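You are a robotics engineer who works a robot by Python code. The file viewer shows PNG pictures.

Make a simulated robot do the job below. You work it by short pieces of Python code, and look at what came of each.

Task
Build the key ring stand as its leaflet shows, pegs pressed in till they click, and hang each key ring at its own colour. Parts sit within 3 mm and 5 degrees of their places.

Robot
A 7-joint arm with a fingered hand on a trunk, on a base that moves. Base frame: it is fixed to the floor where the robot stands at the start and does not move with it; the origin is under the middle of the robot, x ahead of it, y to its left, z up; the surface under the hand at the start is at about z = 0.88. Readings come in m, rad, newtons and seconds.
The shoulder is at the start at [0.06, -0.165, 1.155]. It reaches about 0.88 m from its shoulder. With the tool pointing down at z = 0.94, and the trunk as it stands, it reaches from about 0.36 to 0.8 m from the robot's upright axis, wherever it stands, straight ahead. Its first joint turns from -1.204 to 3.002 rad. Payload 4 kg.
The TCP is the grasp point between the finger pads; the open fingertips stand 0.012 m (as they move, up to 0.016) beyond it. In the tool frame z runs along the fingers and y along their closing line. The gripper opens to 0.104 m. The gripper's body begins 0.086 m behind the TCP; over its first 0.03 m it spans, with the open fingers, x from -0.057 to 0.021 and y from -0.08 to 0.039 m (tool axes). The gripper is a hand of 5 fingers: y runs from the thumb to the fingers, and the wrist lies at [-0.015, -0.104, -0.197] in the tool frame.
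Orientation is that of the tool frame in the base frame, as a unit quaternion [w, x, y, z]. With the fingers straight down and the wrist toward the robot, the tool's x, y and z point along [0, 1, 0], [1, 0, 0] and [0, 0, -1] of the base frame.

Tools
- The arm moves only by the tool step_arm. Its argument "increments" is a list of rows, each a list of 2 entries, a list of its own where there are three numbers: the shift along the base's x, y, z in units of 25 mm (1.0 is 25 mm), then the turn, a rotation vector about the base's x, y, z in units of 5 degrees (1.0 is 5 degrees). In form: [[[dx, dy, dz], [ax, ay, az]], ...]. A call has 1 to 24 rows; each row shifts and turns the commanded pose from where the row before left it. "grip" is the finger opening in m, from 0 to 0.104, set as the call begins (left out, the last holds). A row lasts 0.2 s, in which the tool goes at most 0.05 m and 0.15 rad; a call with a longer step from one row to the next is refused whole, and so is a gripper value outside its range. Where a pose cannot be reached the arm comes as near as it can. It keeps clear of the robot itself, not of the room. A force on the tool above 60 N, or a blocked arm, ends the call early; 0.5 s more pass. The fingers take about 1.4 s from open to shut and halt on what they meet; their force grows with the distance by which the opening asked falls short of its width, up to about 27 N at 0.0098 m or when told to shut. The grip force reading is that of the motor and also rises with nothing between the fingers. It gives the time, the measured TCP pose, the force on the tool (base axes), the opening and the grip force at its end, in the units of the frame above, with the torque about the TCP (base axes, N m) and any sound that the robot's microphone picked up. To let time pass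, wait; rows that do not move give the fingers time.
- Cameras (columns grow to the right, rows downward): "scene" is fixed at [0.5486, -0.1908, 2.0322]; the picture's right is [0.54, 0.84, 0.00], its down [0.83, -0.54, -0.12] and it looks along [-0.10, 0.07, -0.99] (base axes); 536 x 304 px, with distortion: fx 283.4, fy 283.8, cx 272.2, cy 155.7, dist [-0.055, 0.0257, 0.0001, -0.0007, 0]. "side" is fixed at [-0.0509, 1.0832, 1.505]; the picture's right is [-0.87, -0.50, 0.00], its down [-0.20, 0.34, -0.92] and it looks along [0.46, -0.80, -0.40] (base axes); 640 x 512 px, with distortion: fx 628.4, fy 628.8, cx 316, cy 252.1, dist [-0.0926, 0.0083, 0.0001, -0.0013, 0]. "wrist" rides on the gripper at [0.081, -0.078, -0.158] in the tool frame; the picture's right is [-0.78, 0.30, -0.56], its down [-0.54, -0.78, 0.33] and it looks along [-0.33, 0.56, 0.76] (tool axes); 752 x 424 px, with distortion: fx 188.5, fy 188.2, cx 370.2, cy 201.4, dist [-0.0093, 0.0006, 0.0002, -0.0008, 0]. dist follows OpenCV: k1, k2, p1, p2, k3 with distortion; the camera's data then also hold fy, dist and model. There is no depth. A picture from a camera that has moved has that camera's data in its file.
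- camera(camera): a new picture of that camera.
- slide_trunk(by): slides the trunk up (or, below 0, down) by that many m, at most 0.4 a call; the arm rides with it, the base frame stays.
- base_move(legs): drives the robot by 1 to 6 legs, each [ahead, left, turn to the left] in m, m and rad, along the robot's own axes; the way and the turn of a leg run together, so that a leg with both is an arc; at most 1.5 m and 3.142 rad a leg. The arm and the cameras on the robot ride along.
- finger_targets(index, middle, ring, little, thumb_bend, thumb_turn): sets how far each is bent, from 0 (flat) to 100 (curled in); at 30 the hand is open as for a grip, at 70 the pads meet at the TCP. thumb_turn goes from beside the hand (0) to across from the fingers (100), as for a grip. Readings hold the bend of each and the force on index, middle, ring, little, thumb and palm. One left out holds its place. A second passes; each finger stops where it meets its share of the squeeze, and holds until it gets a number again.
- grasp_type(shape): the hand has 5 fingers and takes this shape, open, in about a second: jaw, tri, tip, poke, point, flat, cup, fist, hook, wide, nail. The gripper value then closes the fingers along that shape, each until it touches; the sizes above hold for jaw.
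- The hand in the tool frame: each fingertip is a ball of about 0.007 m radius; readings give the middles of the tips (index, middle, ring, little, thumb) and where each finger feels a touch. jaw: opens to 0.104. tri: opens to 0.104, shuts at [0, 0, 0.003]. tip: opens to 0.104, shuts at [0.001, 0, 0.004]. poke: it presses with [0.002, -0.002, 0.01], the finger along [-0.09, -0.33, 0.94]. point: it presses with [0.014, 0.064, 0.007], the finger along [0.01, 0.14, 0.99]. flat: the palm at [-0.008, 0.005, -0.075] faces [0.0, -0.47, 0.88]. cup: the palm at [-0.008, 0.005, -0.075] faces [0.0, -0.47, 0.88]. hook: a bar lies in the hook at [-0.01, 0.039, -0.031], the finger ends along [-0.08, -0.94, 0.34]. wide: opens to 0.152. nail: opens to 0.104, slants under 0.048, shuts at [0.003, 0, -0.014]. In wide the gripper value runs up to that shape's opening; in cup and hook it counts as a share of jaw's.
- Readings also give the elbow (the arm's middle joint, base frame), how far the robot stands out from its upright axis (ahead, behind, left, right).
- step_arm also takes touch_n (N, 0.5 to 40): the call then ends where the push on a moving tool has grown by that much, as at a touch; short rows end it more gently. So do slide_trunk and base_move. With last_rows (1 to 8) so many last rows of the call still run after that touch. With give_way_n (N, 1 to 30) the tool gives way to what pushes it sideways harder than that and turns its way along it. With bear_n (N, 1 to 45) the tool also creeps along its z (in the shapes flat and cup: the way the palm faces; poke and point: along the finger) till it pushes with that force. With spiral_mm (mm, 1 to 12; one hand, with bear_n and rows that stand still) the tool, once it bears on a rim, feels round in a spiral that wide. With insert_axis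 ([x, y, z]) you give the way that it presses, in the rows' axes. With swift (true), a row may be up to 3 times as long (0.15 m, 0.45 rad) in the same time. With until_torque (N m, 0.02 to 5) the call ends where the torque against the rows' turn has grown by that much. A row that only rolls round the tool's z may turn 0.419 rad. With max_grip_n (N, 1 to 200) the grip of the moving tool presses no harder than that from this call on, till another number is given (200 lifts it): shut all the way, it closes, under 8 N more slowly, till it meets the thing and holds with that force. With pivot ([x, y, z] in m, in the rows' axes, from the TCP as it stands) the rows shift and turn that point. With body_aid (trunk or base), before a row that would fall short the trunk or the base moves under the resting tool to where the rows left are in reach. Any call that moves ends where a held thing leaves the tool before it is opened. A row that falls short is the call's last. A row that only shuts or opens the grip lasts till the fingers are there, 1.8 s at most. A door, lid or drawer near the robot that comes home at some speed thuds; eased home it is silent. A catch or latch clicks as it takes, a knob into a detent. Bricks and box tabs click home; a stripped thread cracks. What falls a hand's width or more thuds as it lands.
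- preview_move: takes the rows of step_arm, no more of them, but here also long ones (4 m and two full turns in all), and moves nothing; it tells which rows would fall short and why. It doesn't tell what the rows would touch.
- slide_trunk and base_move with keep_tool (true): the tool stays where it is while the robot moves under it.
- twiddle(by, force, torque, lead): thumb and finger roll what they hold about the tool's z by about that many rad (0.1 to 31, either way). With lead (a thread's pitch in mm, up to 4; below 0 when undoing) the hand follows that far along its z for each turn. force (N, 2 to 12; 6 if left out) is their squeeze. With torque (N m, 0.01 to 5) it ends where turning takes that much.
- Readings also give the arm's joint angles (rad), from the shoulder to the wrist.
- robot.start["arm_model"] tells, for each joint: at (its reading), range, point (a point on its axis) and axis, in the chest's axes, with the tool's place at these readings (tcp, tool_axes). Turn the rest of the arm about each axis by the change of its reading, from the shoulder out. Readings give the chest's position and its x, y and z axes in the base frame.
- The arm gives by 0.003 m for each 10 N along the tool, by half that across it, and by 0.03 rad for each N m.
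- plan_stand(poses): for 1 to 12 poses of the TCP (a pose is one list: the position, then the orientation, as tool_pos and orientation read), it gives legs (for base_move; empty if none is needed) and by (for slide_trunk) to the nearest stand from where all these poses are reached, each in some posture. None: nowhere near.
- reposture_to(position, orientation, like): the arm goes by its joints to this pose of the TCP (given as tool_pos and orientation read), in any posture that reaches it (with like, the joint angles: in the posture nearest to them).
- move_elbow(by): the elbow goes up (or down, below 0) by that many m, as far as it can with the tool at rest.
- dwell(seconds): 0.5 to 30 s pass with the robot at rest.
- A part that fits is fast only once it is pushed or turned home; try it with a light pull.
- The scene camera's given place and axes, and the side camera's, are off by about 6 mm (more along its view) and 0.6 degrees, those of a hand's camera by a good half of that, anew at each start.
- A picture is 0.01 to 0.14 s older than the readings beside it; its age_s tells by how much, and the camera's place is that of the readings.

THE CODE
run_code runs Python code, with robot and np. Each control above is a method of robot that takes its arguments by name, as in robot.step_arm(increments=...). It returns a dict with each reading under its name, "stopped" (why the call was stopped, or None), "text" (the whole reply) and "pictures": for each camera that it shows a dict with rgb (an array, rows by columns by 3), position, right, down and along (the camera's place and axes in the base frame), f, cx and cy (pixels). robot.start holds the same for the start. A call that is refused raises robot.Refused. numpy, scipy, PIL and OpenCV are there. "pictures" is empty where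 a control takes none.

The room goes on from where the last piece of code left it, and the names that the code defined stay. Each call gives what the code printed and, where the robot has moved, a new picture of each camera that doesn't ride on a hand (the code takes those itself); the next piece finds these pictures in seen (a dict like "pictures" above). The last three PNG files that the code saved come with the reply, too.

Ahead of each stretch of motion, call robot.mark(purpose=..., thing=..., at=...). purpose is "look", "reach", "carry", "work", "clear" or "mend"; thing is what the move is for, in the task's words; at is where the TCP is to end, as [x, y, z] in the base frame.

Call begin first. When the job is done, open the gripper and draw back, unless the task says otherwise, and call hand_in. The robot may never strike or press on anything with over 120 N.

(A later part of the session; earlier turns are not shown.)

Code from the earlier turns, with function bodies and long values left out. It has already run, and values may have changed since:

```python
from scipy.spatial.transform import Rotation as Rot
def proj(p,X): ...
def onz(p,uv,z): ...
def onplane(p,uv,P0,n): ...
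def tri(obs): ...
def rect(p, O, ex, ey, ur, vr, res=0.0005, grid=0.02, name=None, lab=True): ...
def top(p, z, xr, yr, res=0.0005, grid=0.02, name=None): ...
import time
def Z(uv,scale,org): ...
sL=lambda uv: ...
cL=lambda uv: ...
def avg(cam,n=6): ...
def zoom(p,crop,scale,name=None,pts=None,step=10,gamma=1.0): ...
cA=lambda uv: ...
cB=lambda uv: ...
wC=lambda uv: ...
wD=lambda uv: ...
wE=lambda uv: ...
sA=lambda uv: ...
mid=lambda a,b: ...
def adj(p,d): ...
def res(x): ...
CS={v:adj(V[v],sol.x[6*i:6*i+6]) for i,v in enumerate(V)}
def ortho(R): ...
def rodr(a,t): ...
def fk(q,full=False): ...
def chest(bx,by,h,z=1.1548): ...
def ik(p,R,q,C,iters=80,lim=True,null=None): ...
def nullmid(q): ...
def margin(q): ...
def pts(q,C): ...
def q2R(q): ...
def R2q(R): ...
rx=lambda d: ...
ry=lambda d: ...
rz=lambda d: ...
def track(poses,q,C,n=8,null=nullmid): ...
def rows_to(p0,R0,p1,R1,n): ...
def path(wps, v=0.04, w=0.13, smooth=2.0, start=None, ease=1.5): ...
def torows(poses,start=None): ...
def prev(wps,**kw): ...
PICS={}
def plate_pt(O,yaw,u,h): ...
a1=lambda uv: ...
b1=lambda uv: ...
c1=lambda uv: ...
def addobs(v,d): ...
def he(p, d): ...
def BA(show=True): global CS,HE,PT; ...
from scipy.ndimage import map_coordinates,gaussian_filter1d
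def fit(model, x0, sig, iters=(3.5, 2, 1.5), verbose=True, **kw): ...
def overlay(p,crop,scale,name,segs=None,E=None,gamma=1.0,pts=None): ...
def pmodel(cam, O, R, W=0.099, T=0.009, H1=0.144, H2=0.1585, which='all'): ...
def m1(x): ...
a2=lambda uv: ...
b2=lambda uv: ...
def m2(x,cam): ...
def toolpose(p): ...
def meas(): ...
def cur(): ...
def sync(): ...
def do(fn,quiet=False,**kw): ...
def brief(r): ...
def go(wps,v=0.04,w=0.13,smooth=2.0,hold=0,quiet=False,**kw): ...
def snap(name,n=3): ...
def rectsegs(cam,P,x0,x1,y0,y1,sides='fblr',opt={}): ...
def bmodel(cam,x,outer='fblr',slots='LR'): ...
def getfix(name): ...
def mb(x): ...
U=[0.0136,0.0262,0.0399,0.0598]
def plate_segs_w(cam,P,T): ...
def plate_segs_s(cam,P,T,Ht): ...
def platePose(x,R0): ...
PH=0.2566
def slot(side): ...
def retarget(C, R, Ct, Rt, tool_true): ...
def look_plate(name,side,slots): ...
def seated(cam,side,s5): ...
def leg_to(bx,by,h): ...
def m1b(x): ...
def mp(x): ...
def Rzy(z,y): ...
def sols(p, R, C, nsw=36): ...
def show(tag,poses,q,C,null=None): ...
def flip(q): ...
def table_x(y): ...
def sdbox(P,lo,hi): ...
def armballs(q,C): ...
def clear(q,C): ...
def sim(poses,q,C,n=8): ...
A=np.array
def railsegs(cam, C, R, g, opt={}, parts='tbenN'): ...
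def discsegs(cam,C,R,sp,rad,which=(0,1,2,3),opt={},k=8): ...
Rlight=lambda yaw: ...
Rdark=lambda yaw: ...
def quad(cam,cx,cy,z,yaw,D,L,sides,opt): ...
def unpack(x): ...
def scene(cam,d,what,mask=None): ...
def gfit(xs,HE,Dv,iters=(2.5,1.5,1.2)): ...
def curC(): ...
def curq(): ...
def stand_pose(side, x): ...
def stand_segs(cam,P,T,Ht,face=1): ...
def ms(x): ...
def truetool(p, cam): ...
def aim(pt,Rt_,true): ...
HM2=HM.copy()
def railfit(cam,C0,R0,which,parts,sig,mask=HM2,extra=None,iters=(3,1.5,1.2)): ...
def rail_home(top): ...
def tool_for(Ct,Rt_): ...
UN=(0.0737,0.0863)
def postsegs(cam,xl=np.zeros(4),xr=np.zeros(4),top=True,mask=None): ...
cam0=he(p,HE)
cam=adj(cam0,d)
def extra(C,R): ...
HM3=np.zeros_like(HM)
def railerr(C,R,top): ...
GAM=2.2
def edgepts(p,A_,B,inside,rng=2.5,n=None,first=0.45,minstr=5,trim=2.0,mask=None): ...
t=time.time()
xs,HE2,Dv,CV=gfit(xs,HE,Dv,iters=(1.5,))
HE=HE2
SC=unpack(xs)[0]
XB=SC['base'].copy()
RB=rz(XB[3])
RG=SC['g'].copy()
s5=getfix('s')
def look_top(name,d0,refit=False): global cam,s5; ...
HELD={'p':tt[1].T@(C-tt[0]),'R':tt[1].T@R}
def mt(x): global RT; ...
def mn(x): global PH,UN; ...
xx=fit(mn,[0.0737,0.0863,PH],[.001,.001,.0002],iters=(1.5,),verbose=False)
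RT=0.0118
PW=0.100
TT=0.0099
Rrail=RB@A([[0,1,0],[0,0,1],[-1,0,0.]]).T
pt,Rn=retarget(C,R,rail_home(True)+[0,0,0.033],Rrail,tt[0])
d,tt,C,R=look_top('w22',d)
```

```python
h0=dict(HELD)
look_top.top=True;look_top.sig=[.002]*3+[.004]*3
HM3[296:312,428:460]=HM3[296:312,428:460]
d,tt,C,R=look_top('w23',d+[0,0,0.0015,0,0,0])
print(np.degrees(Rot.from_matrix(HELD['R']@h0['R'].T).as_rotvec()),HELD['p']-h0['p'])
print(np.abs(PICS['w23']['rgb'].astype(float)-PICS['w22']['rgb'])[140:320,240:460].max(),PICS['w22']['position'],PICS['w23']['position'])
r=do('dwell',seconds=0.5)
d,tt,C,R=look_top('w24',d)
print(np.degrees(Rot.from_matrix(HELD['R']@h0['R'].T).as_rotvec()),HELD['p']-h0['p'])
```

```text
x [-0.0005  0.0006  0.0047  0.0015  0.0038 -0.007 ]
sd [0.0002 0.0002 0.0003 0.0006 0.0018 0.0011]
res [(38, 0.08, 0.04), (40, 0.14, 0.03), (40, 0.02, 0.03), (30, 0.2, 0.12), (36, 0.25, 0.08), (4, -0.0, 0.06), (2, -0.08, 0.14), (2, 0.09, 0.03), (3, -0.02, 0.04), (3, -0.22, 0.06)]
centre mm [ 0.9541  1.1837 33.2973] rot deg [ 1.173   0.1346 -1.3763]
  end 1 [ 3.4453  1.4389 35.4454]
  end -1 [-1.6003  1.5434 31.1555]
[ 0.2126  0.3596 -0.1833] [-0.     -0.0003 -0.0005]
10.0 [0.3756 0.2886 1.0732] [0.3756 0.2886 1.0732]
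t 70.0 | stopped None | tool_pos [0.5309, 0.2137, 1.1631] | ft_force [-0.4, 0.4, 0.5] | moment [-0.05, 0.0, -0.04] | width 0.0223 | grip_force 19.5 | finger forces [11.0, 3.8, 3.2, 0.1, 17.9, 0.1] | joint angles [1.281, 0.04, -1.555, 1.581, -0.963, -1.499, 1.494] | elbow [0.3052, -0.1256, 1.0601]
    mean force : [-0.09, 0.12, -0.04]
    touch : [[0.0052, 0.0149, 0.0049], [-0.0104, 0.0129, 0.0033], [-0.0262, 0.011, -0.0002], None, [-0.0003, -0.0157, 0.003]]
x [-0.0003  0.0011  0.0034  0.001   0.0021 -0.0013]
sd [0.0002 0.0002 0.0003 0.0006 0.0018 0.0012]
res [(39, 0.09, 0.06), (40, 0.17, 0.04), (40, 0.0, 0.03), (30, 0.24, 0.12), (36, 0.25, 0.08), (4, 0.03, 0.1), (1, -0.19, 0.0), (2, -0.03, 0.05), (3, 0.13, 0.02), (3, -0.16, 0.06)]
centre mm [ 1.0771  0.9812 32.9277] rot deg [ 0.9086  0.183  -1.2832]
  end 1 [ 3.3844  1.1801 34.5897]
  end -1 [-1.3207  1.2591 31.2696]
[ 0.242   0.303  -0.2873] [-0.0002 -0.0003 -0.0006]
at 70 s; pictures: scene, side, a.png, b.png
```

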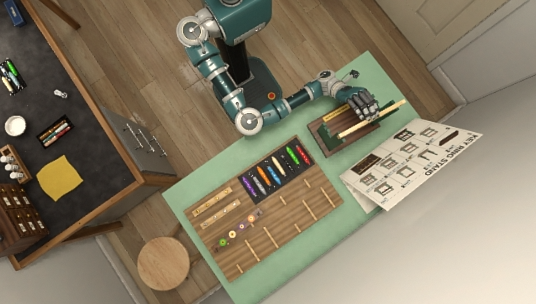

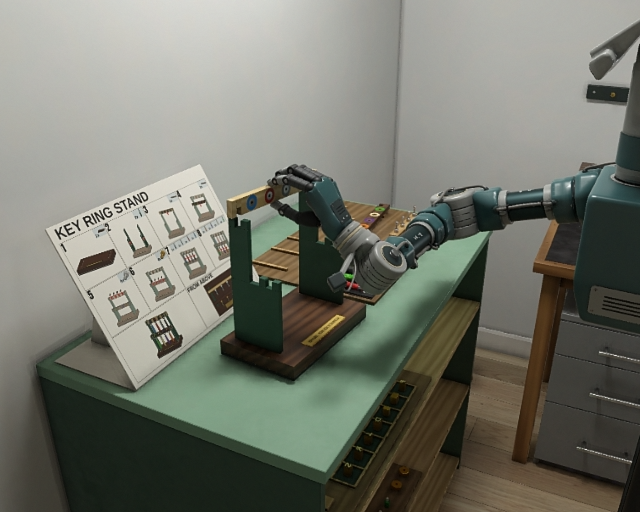

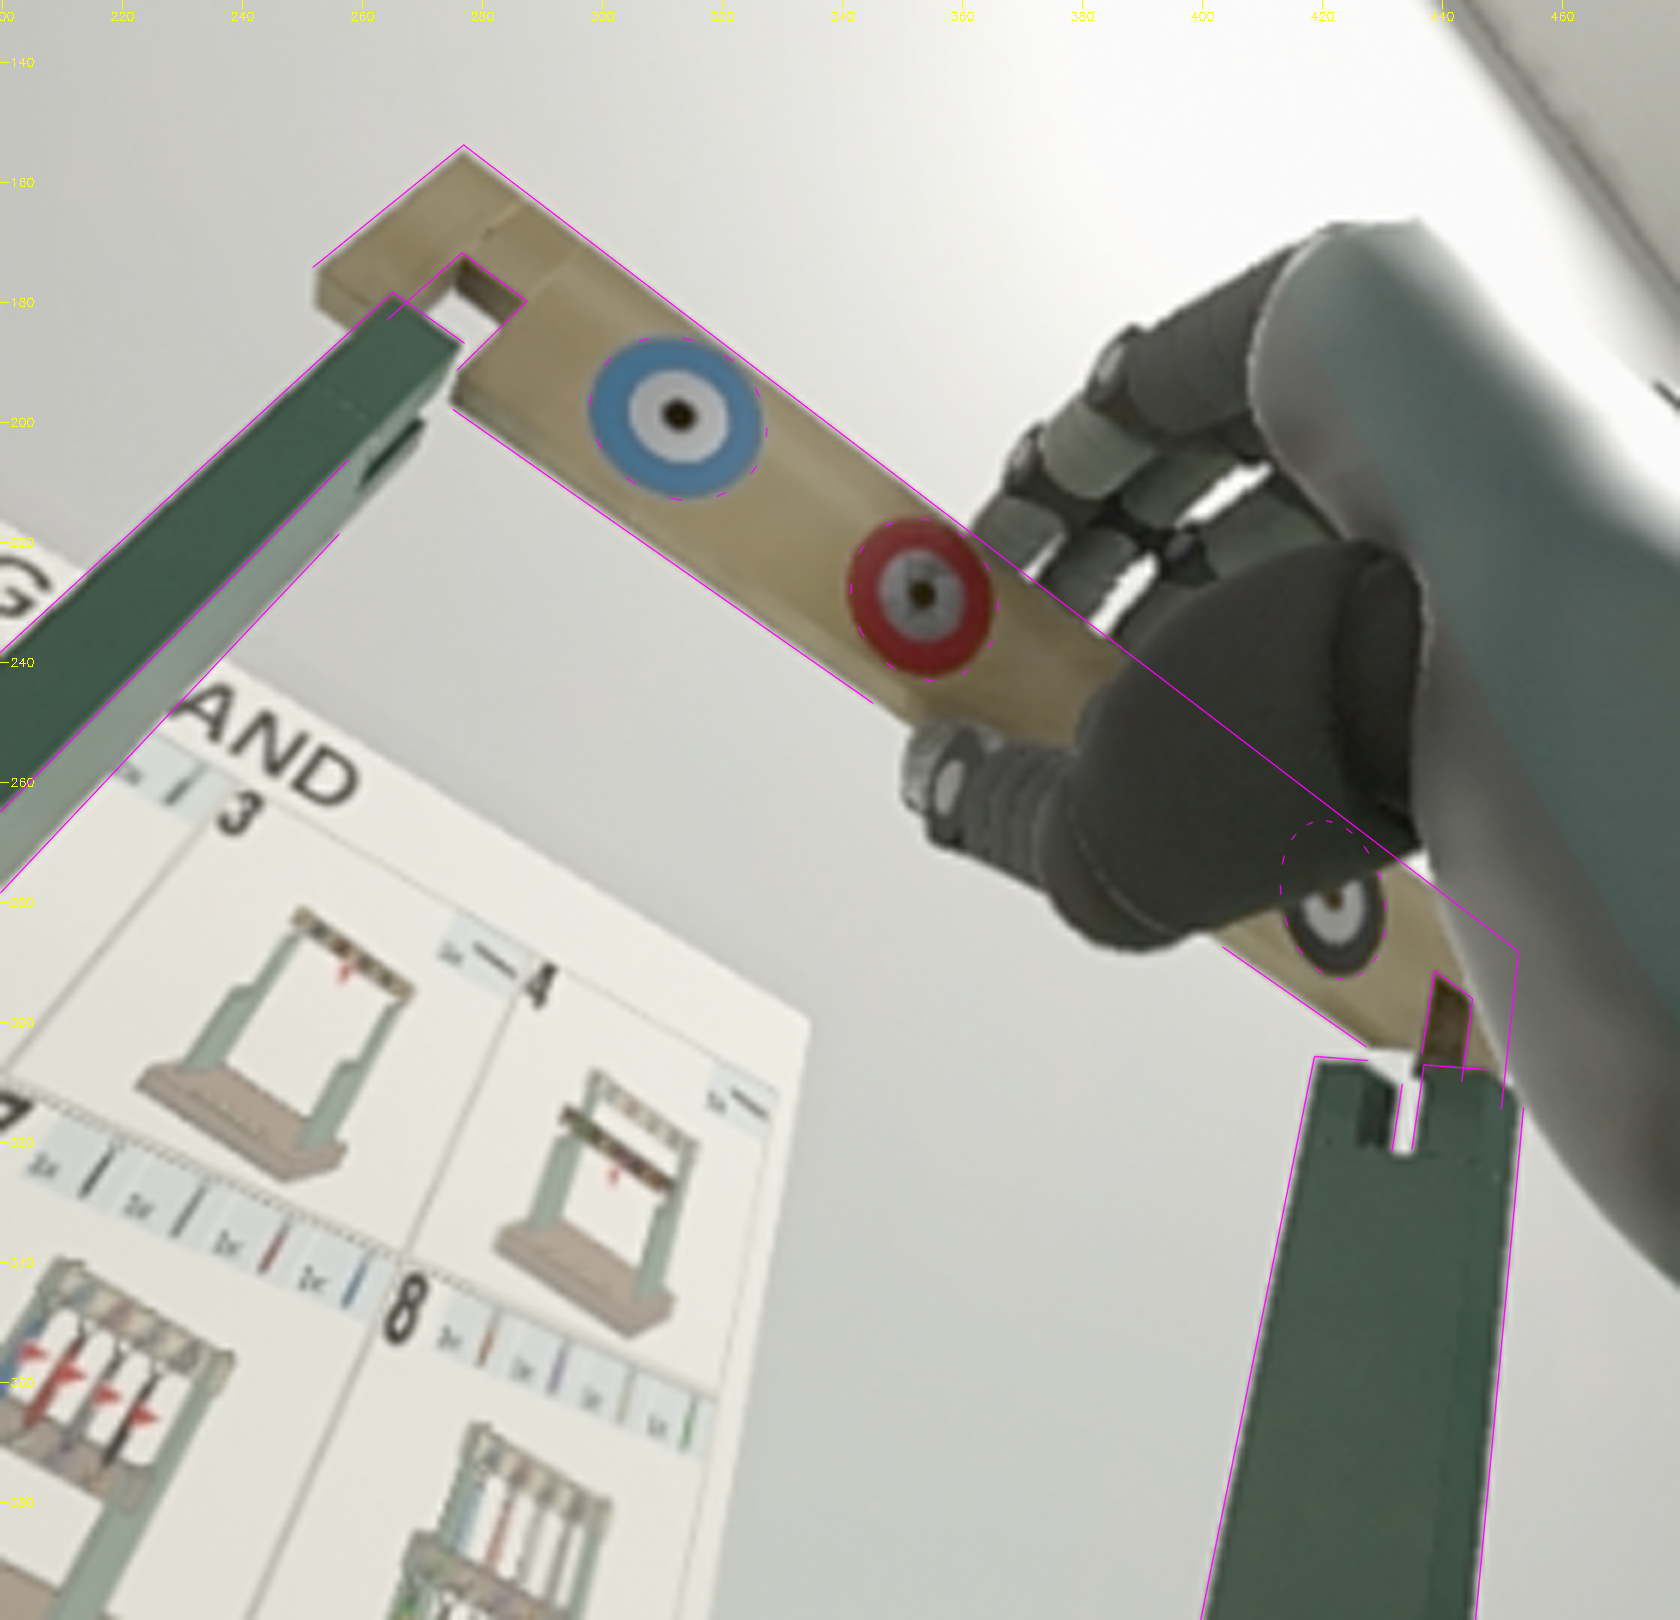

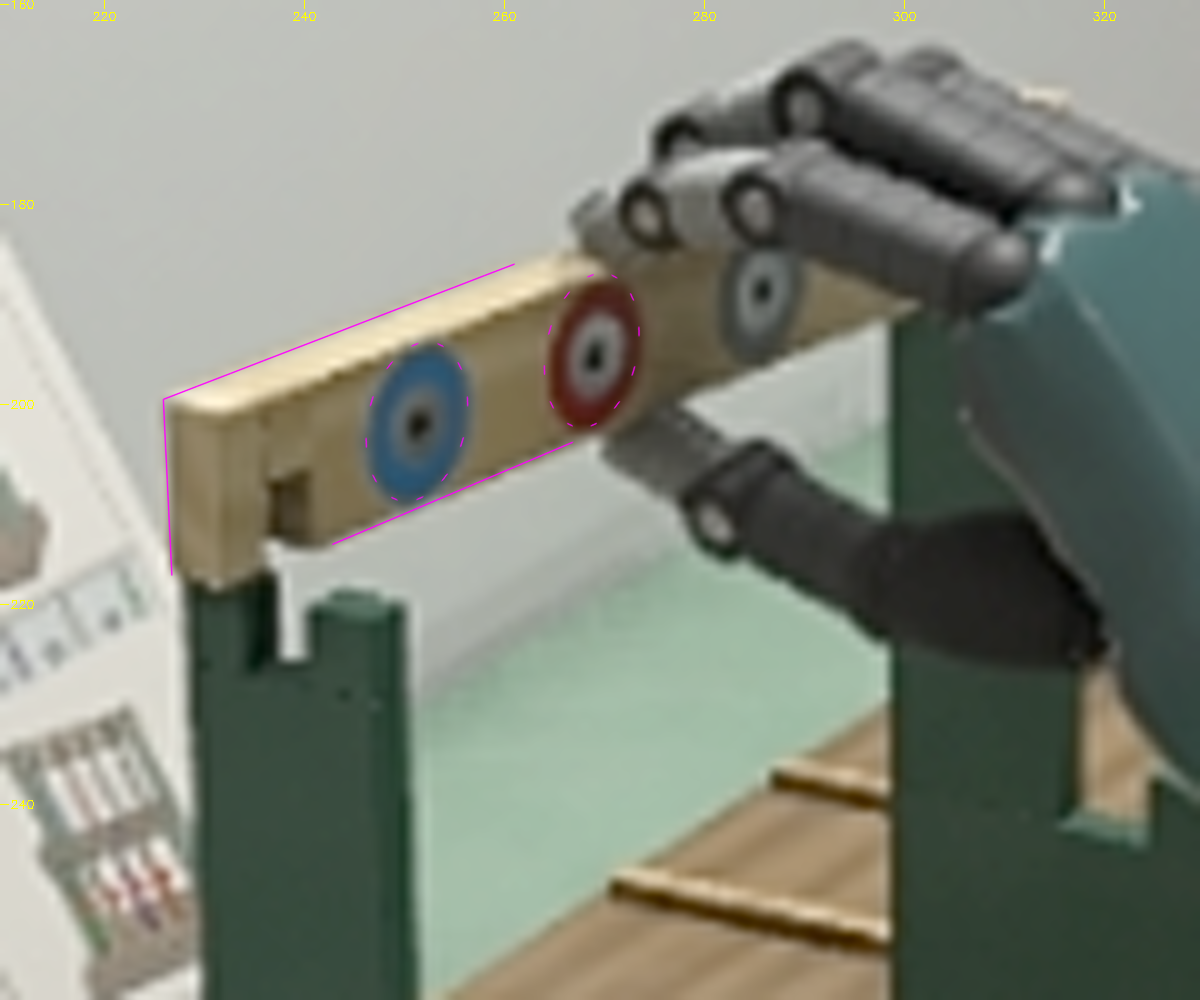

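```python
NW=UN[1]-UN[0]
def railpose(top,ex,ez,phi,ey=0,roll=0,yaw=0):
    # rear lower edge: ex behind the notch's rear wall, ez over its rim (mm)
    R=RB@rz(yaw)@rx(roll)@ry(phi)@RB.T@Rrail
    E=rail_home(top)+RB@A([RT/2+NW/2+ex/1000,ey/1000,RG[1]/2+ez/1000])
    return E-R@A([0,-RG[1]/2,-RT]),R
def railstate(C,R,top):
    E0=rail_home(top)+RB@A([RT/2+NW/2,0,RG[1]/2])
    for s in (1,-1): print('  edge',s,np.round(1000*RB.T@(C+R@A([s*RG[2],-RG[1]/2,-RT])-E0-RB@[0,s*RG[2],0]),1))
railstate(C,R,True)
ZB=0.8
wp=[retarget(C,R,*railpose(True,-3,3+ZB,15,roll=-0.6,yaw=0.4),tt[0]),retarget(C,R,*railpose(True,-3,-2+ZB,15,roll=-0.8,yaw=0.6),tt[0])]
r=go(wp,v=0.004,w=0.1,smooth=0.6,touch_n=3)
look_top.v=False
d,tt,C,R=look_top('w25',d);railstate(C,R,True)
```

```text
edge 1 [2.8 0.9 4.5]
  edge -1 [-1.9  1.   1.2]
t 71.7 | stopped None | tool_pos [0.5319, 0.2119, 1.1586] | ft_force [0.1, 0.3, -1.2] | moment [-0.01, 0.03, -0.03] | width 0.0222 | grip_force 19.5 | finger forces [11.5, 3.6, 2.3, 0.1, 17.9, 0.0] | joint angles [1.293, 0.061, -1.438, 1.702, -0.668, -1.463, 1.337] | elbow [0.3044, -0.1345, 1.0638]
    touch : [[0.0052, 0.0154, 0.0041], [-0.0099, 0.0132, 0.0025], [-0.0261, 0.0114, 0.0002], None, [0.0002, -0.016, 0.0041]]
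   err mm [ 0.1  1.9 -1.8] deg [ 0.07 -0.1  -0.4 ]
centre mm [ 1.8428  0.7546 30.0425] rot deg [ 1.1981 13.7765  1.1375]
  end 1 [-3.5324  0.9862 32.8995]
  end -1 [ 0.0687  1.073  28.0551]
  edge 1 [-4.4  1.2  0.1]
  edge -1 [-0.8  1.3 -4.8]
at 72 s; pictures: scene, side, a.png, b.png
```

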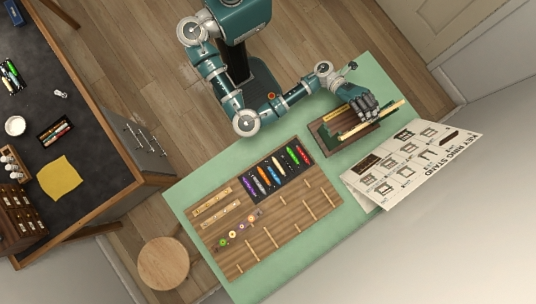

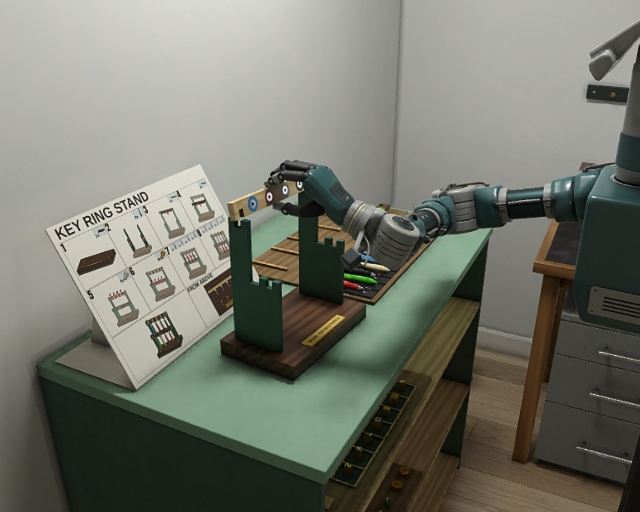

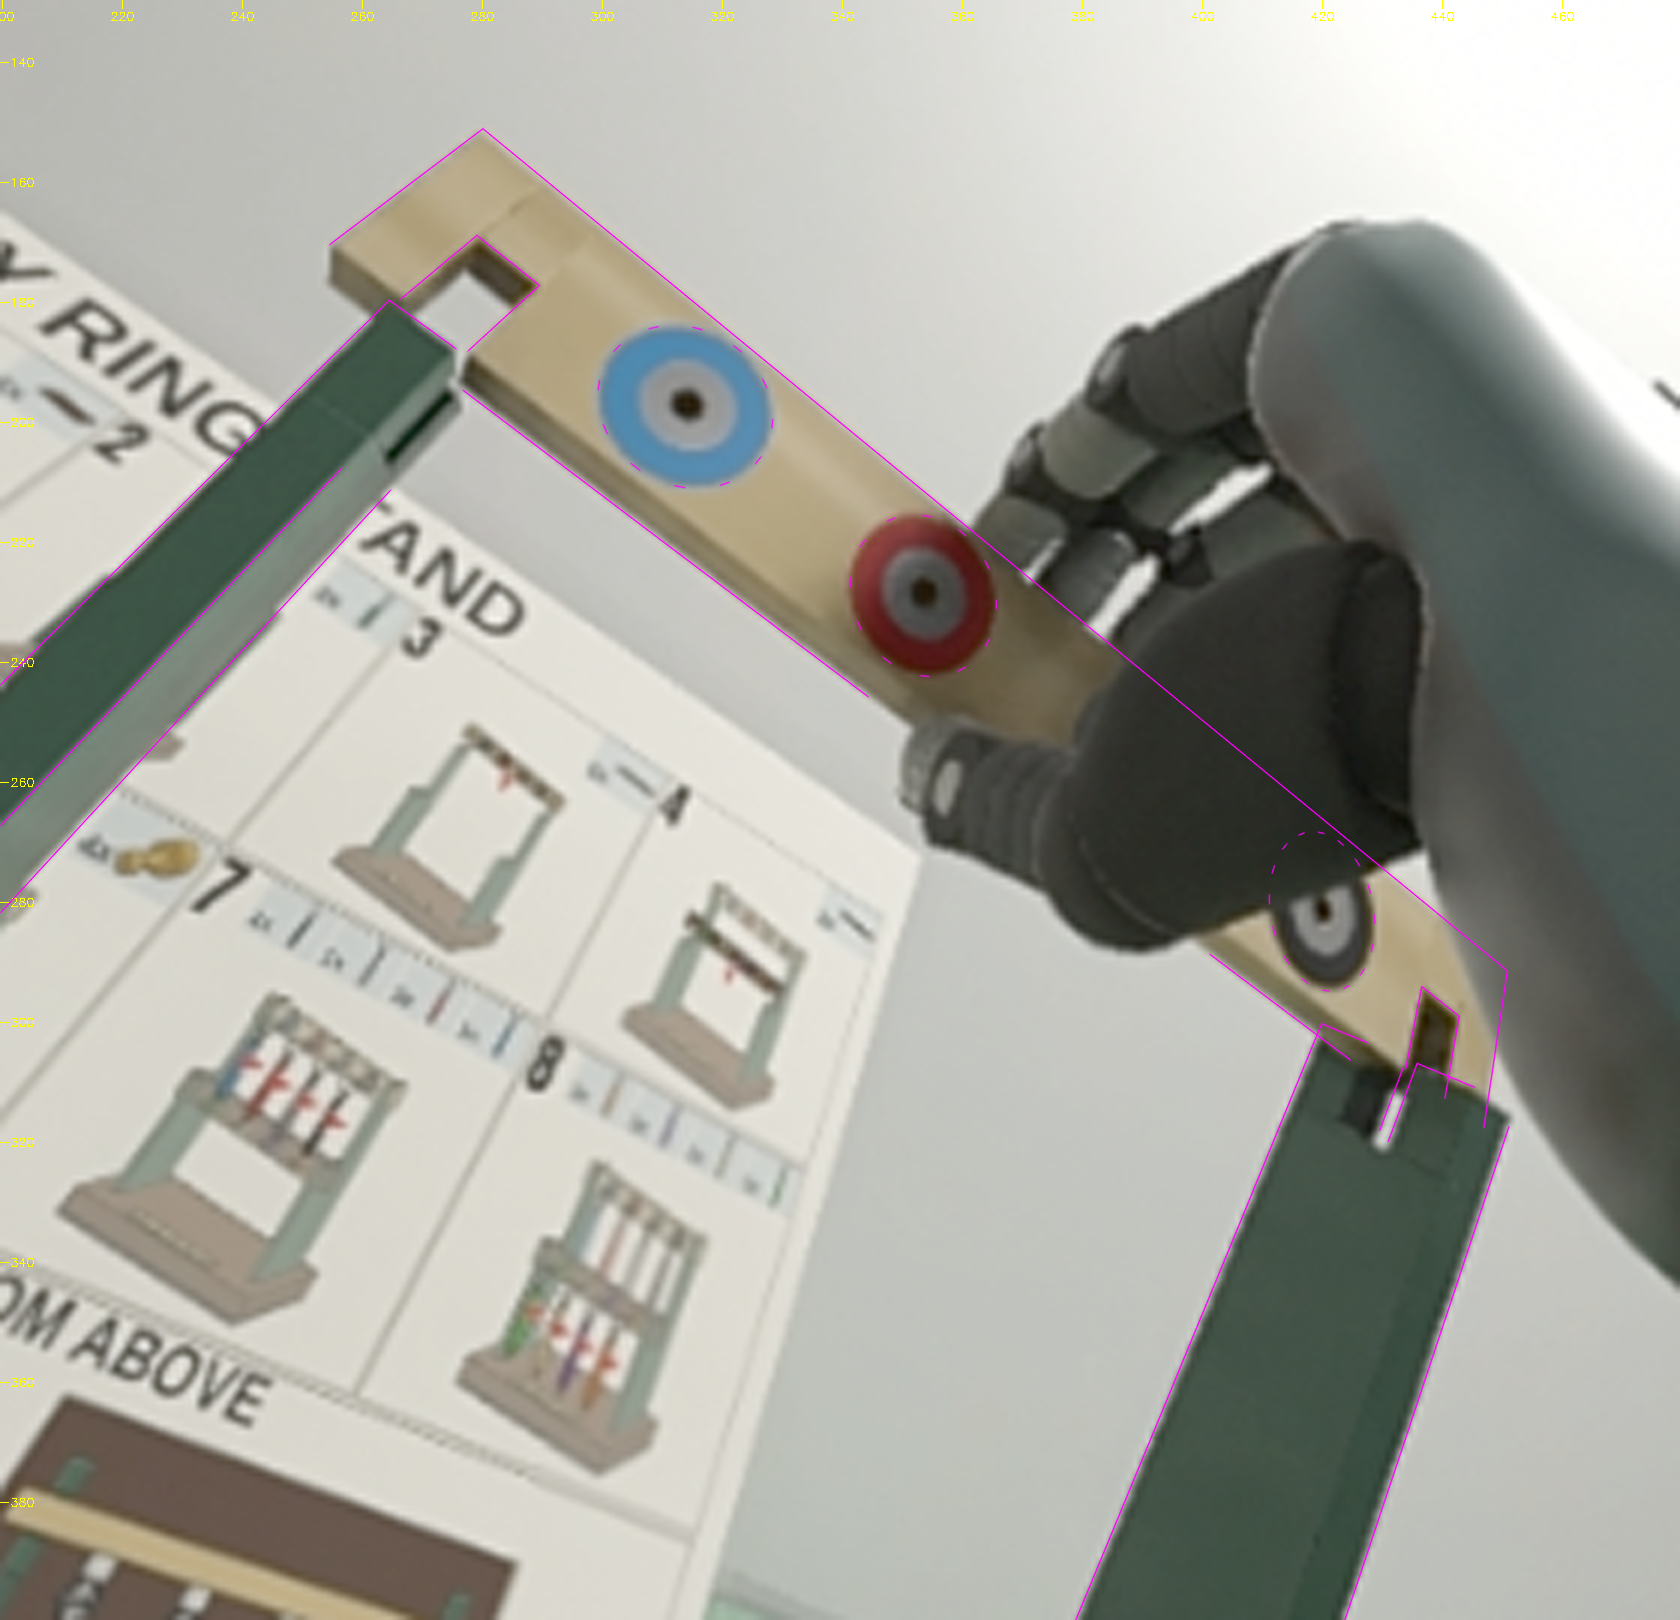

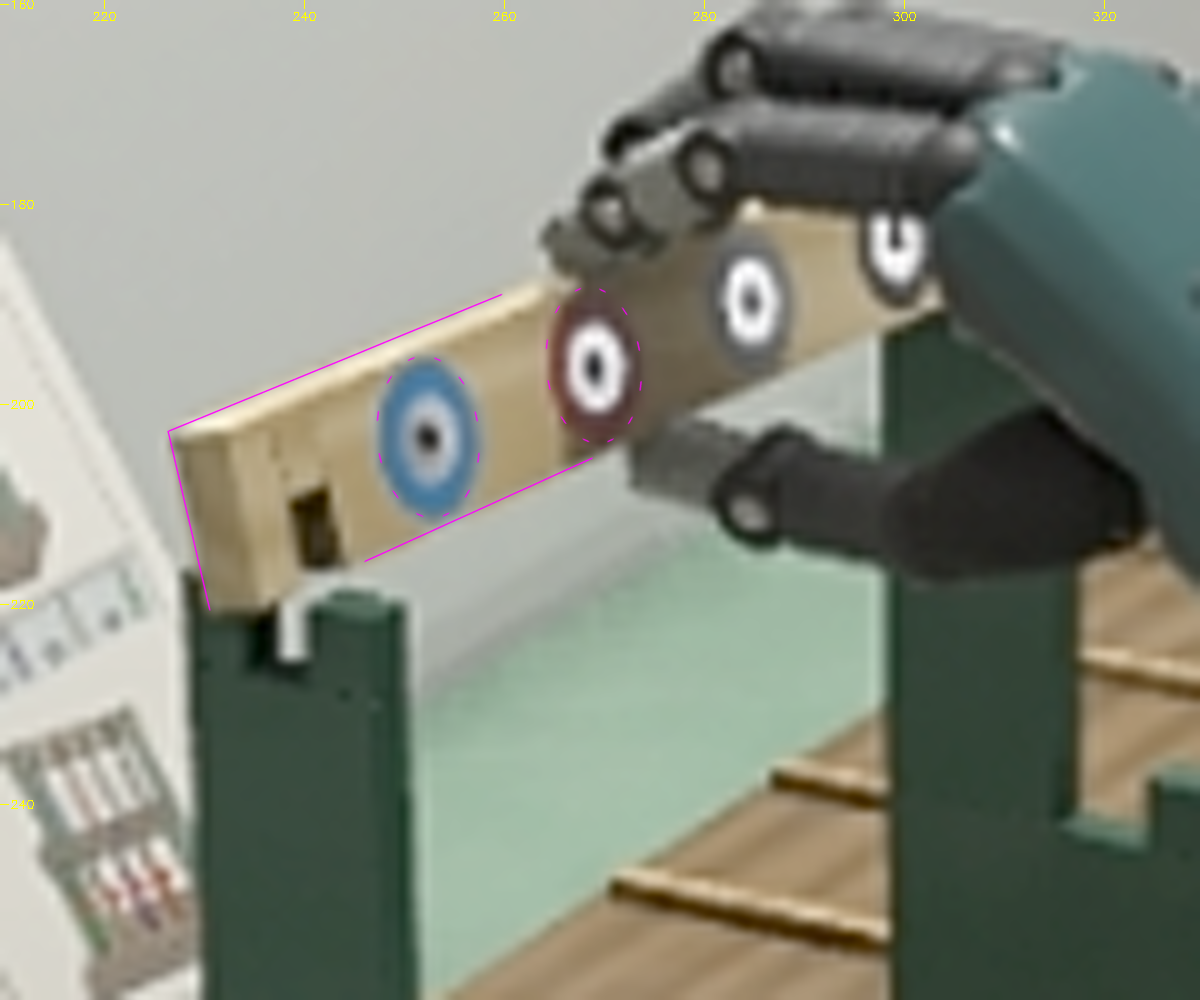

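```python
def side_posts(s5,xl,xr,hmax=0.235):
    L=stand_pose(1,xl);Rr=stand_pose(-1,xr);o={'first':0.7};t=TT/2
    return [(s5,L(PW,0.03,t),L(PW,hmax,t),L(0,0.1,t),o),(s5,L(U[3],0.17,-t),L(U[3],hmax,-t),L(1,0.2,-t),o),(s5,Rr(PW,0.03,t),Rr(PW,0.17,t),Rr(0,0.1,t),o),(s5,Rr(PW,0.215,t),Rr(PW,0.23,t),Rr(0,0.1,t),o)]
def piv(x):
    # a side rocks on the edge of its foot
    return A([x[0],x[1],0,0])
def look_top2(name,st,refit=False,hv=0.24):
    global cam,s5
    p=PICS[name] if refit else snap(name);s5=getfix('s');cam0=he(p,HE);tp,tR=toolpose(p)
    def parts(x):
        c=adj(cam0,x[:6]);tt=truetool(p,c);Rh=Rot.from_rotvec(x[13:16]).as_matrix()@HELD['R']
        return c,tt,tt[0]+tt[1]@(HELD['p']+x[10:13]),tt[1]@Rh
    def m(x):
        global cam
        cam,tt,C,R=parts(x);ps=postsegs(cam,piv(x[6:8]),piv(x[8:10]),True,HM3);Rr=stand_pose(-1,piv(x[8:10]));t=TT/2
        ps[4]=(cam,Rr(PW,0.15,t),Rr(PW,0.235,t),Rr(0,0.2,t),{'first':0.7});ps=ps[:6]+[(cam,Rr(U[3],PH,-t),Rr(U[3],PH,t),Rr(U[3],0),{'first':0.5,'mask':HM3,'trim':1})]
        return ps+side_posts(s5,piv(x[6:8]),piv(x[8:10]))+railsegs(cam,C,R,RG[:5],{'mask':HM3},'teN')+railsegs(cam,C,R,RG[:5],{'mask':HM3},'n')[2:]+discsegs(cam,C,R,RG[5],RG[6],(0,1),{'mask':HM3},k=12)+extra(C,R)
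    x0=np.r_[st[:10],np.zeros(6)]
    x=fit(m,x0,[.001]*3+[.002]*3+[.01,.004,.01,.004]+[.001]*3+[.02]*3,iters=(3,1.5,1.2),verbose=False)
    cam,tt,C,R=parts(x);HELD.update(p=tt[1].T@(C-tt[0]),R=tt[1].T@R)
    print('cam',x[:6],'held change deg',np.degrees(x[13:16]));railerr(C,R,True);railstate(C,R,True)
    for s,xx in ((1,x[6:8]),(-1,x[8:10])):
        print('  post',s,'top moved mm',np.round(1000*RB.T@(stand_pose(s,piv(xx))(0.08,PH)-stand_pose(s,np.zeros(4))(0.08,PH)),1))
    overlay(cam,(220,130,480,350),7,'a.png',fit.M,gamma=0.6);overlay(s5,(210,160,330,260),10,'b.png',fit.M,gamma=0.7)
    return x,tt,C,R
st,tt,C,R=look_top2('w25',np.r_[-0.0003,0.0005,0.0035,0.001,0,-0.003,0,0,0,0],True)
```

```text
cam [-0.0027  0.0001  0.0019  0.0008 -0.0039 -0.0009] held change deg [-0.1973 -0.2429  0.0987]
centre mm [ 1.1561  1.003  29.9925] rot deg [ 1.2763 13.4215  0.8561]
  end 1 [-3.6087  1.2704 32.9046]
  end -1 [-1.0467  1.3455 27.9071]
  edge 1 [-4.5  1.5  0.2]
  edge -1 [-1.9  1.6 -4.8]
  post 1 top moved mm [-0.9  0.1  0.1]
  post -1 top moved mm [ 0. -1. -0.]
at 72 s; pictures: a.png, b.png
```

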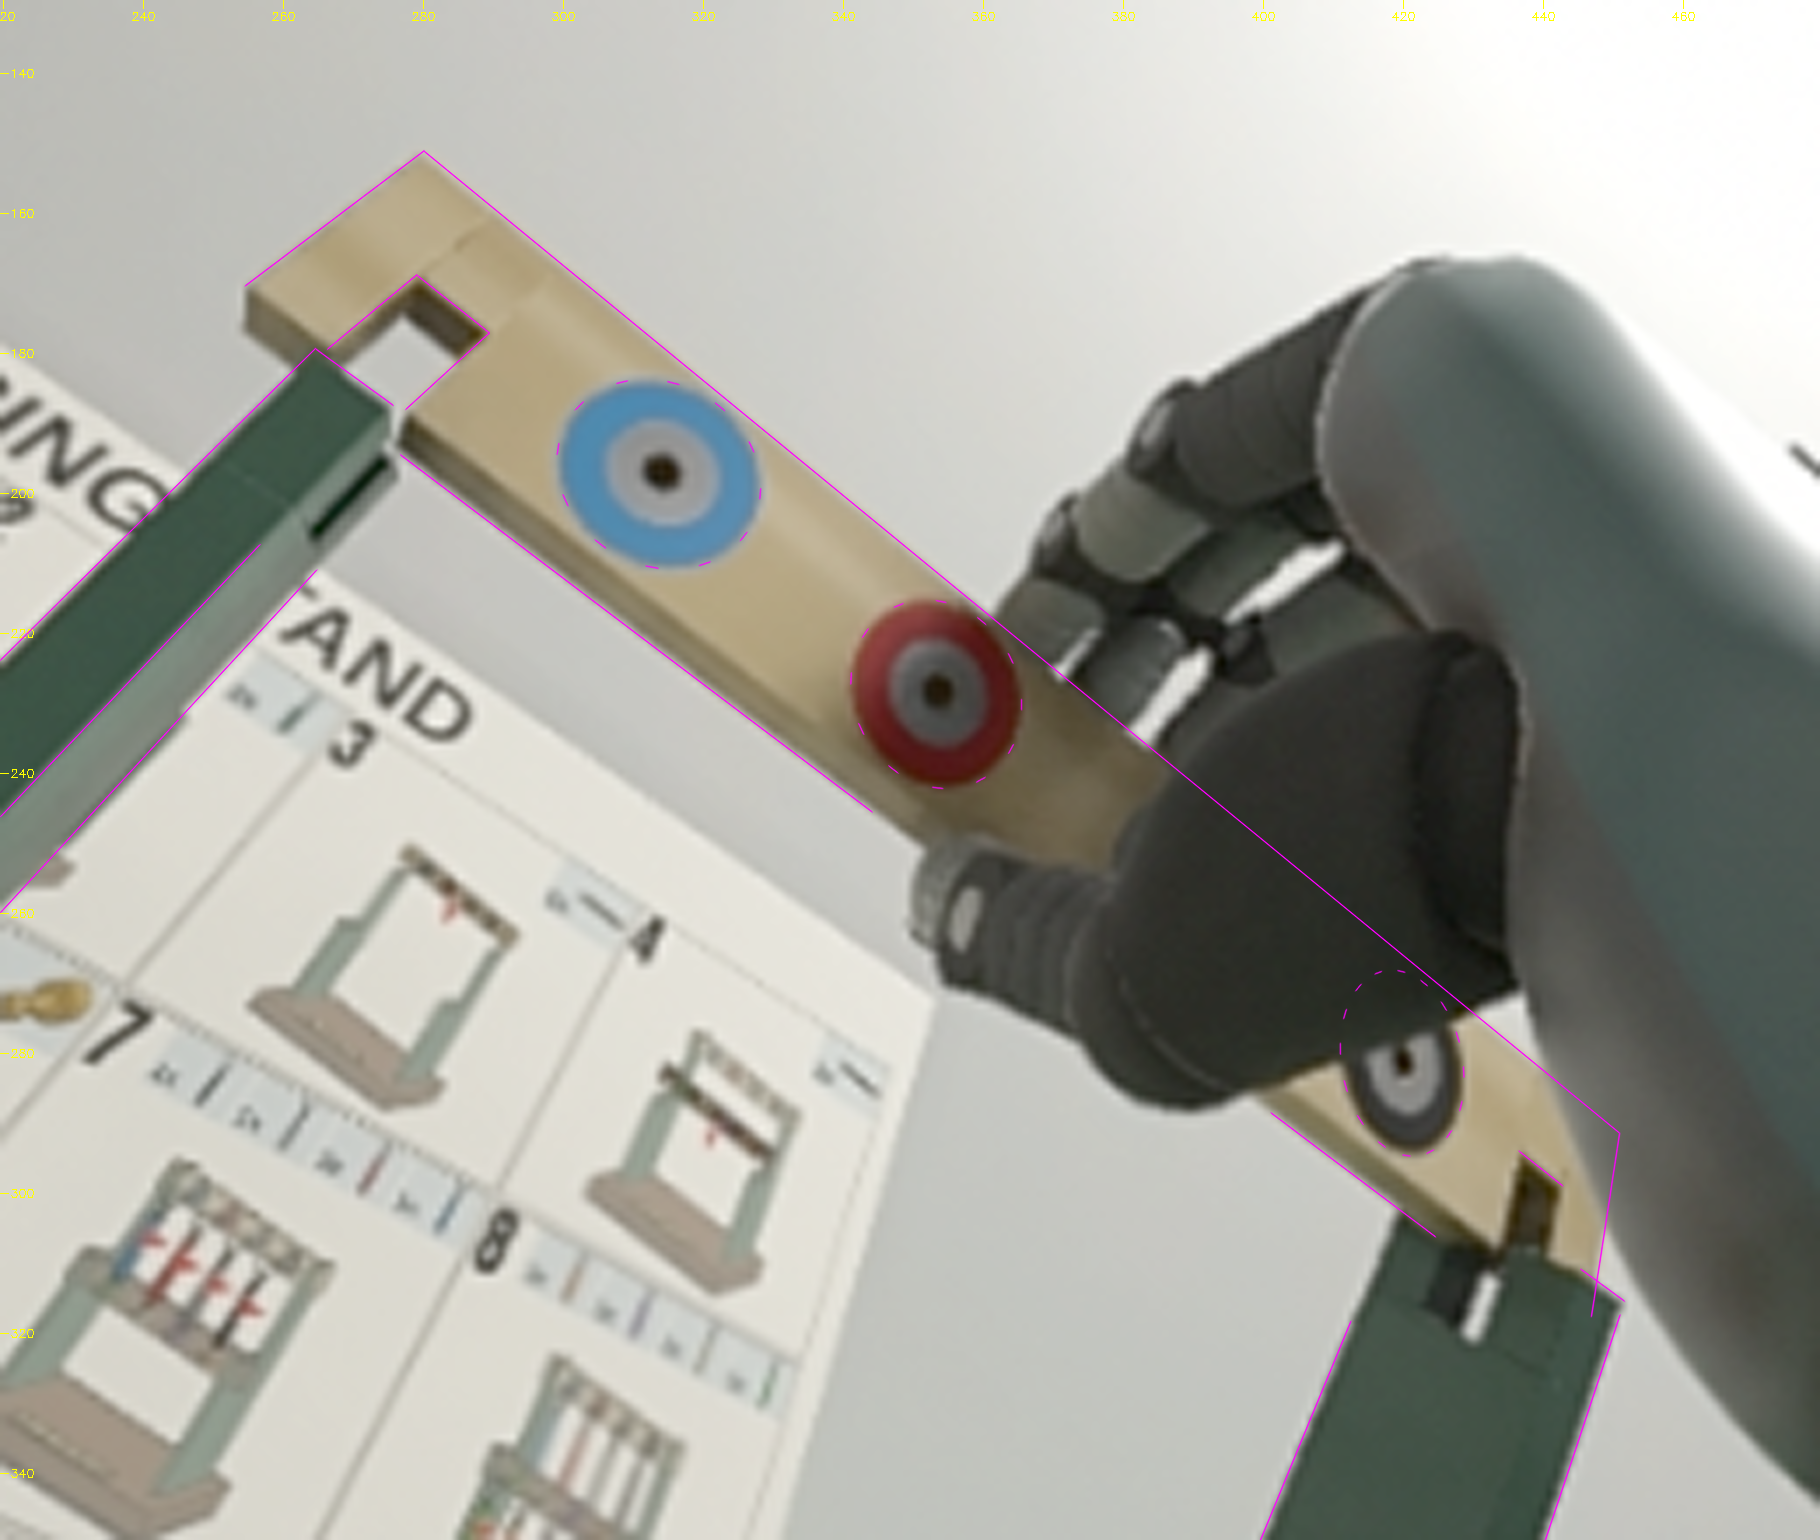

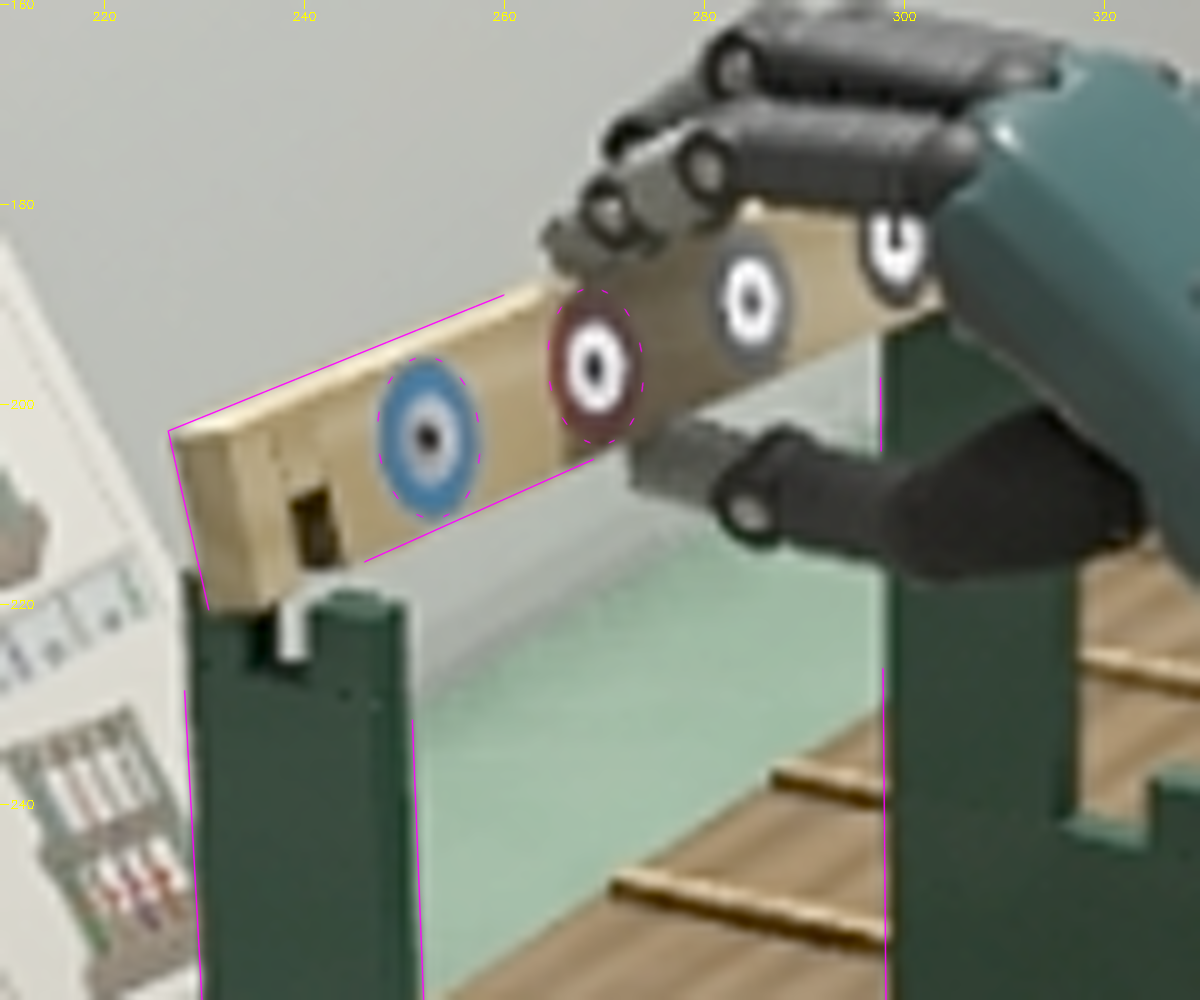

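```python
wp=[retarget(C,R,*railpose(True,-2.4,-3.6,13.4,ey=0.8,roll=0.5,yaw=0.1),tt[0]),retarget(C,R,*railpose(True,0.5,-4.8,12,ey=0.3,roll=0,yaw=0),tt[0]),
    retarget(C,R,*railpose(True,0.2,-9,2,ey=0,roll=-0.2),tt[0]),retarget(C,R,*railpose(True,-1.0,-10.5,0,ey=0,roll=-0.2),tt[0])]
r=go(wp,v=0.003,w=0.07,smooth=0.6,touch_n=3)
st[6:10]=0
st,tt,C,R=look_top2('w26',st)
```

```text
t 73.5 | stopped stopped in row 6: the force on the tool changed by as much as was asked; the commanded pose now lies on the row's line, as far along as the tool got | tool_pos [0.532, 0.2108, 1.153] | ft_force [-0.4, 0.1, -0.7] | moment [0.0, 0.0, 0.02] | width 0.0228 | grip_force 20.2 | finger forces [11.5, 3.9, 2.8, 0.1, 18.3, 0.0] | joint angles [1.272, 0.07, -1.518, 1.648, -0.866, -1.452, 1.408] | elbow [0.3041, -0.1385, 1.0529]
    touch : [[0.0077, 0.0151, 0.0037], [-0.0102, 0.0142, 0.0034], [-0.0267, 0.0116, 0.0003], None, [-0.0011, -0.0158, 0.003]]
    stopped in row 6 : the force on the tool changed by as much as was asked; the commanded pose now lies on the row's line, as far along as the tool got
   err mm [ 0.1 -0.2  2. ] deg [ 0.33  4.17 -0.32]
cam [-0.0016  0.0015  0.0015 -0.0034 -0.006   0.0014] held change deg [-2.5074  1.575  -1.8011]
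centre mm [ 0.7718 -0.2308 22.3958] rot deg [-2.092   1.8608  2.1444]
  end 1 [-3.6918 -0.9307 18.6484]
  end -1 [ 4.2823 -0.6439 26.179 ]
  edge 1 [ -4.3  -0.5 -11.7]
  edge -1 [ 3.7 -0.2 -4.2]
  post 1 top moved mm [-1.3 -1.   0.1]
  post -1 top moved mm [-0.3 -0.2  0. ]
at 73 s; pictures: scene, side, a.png, b.png
```

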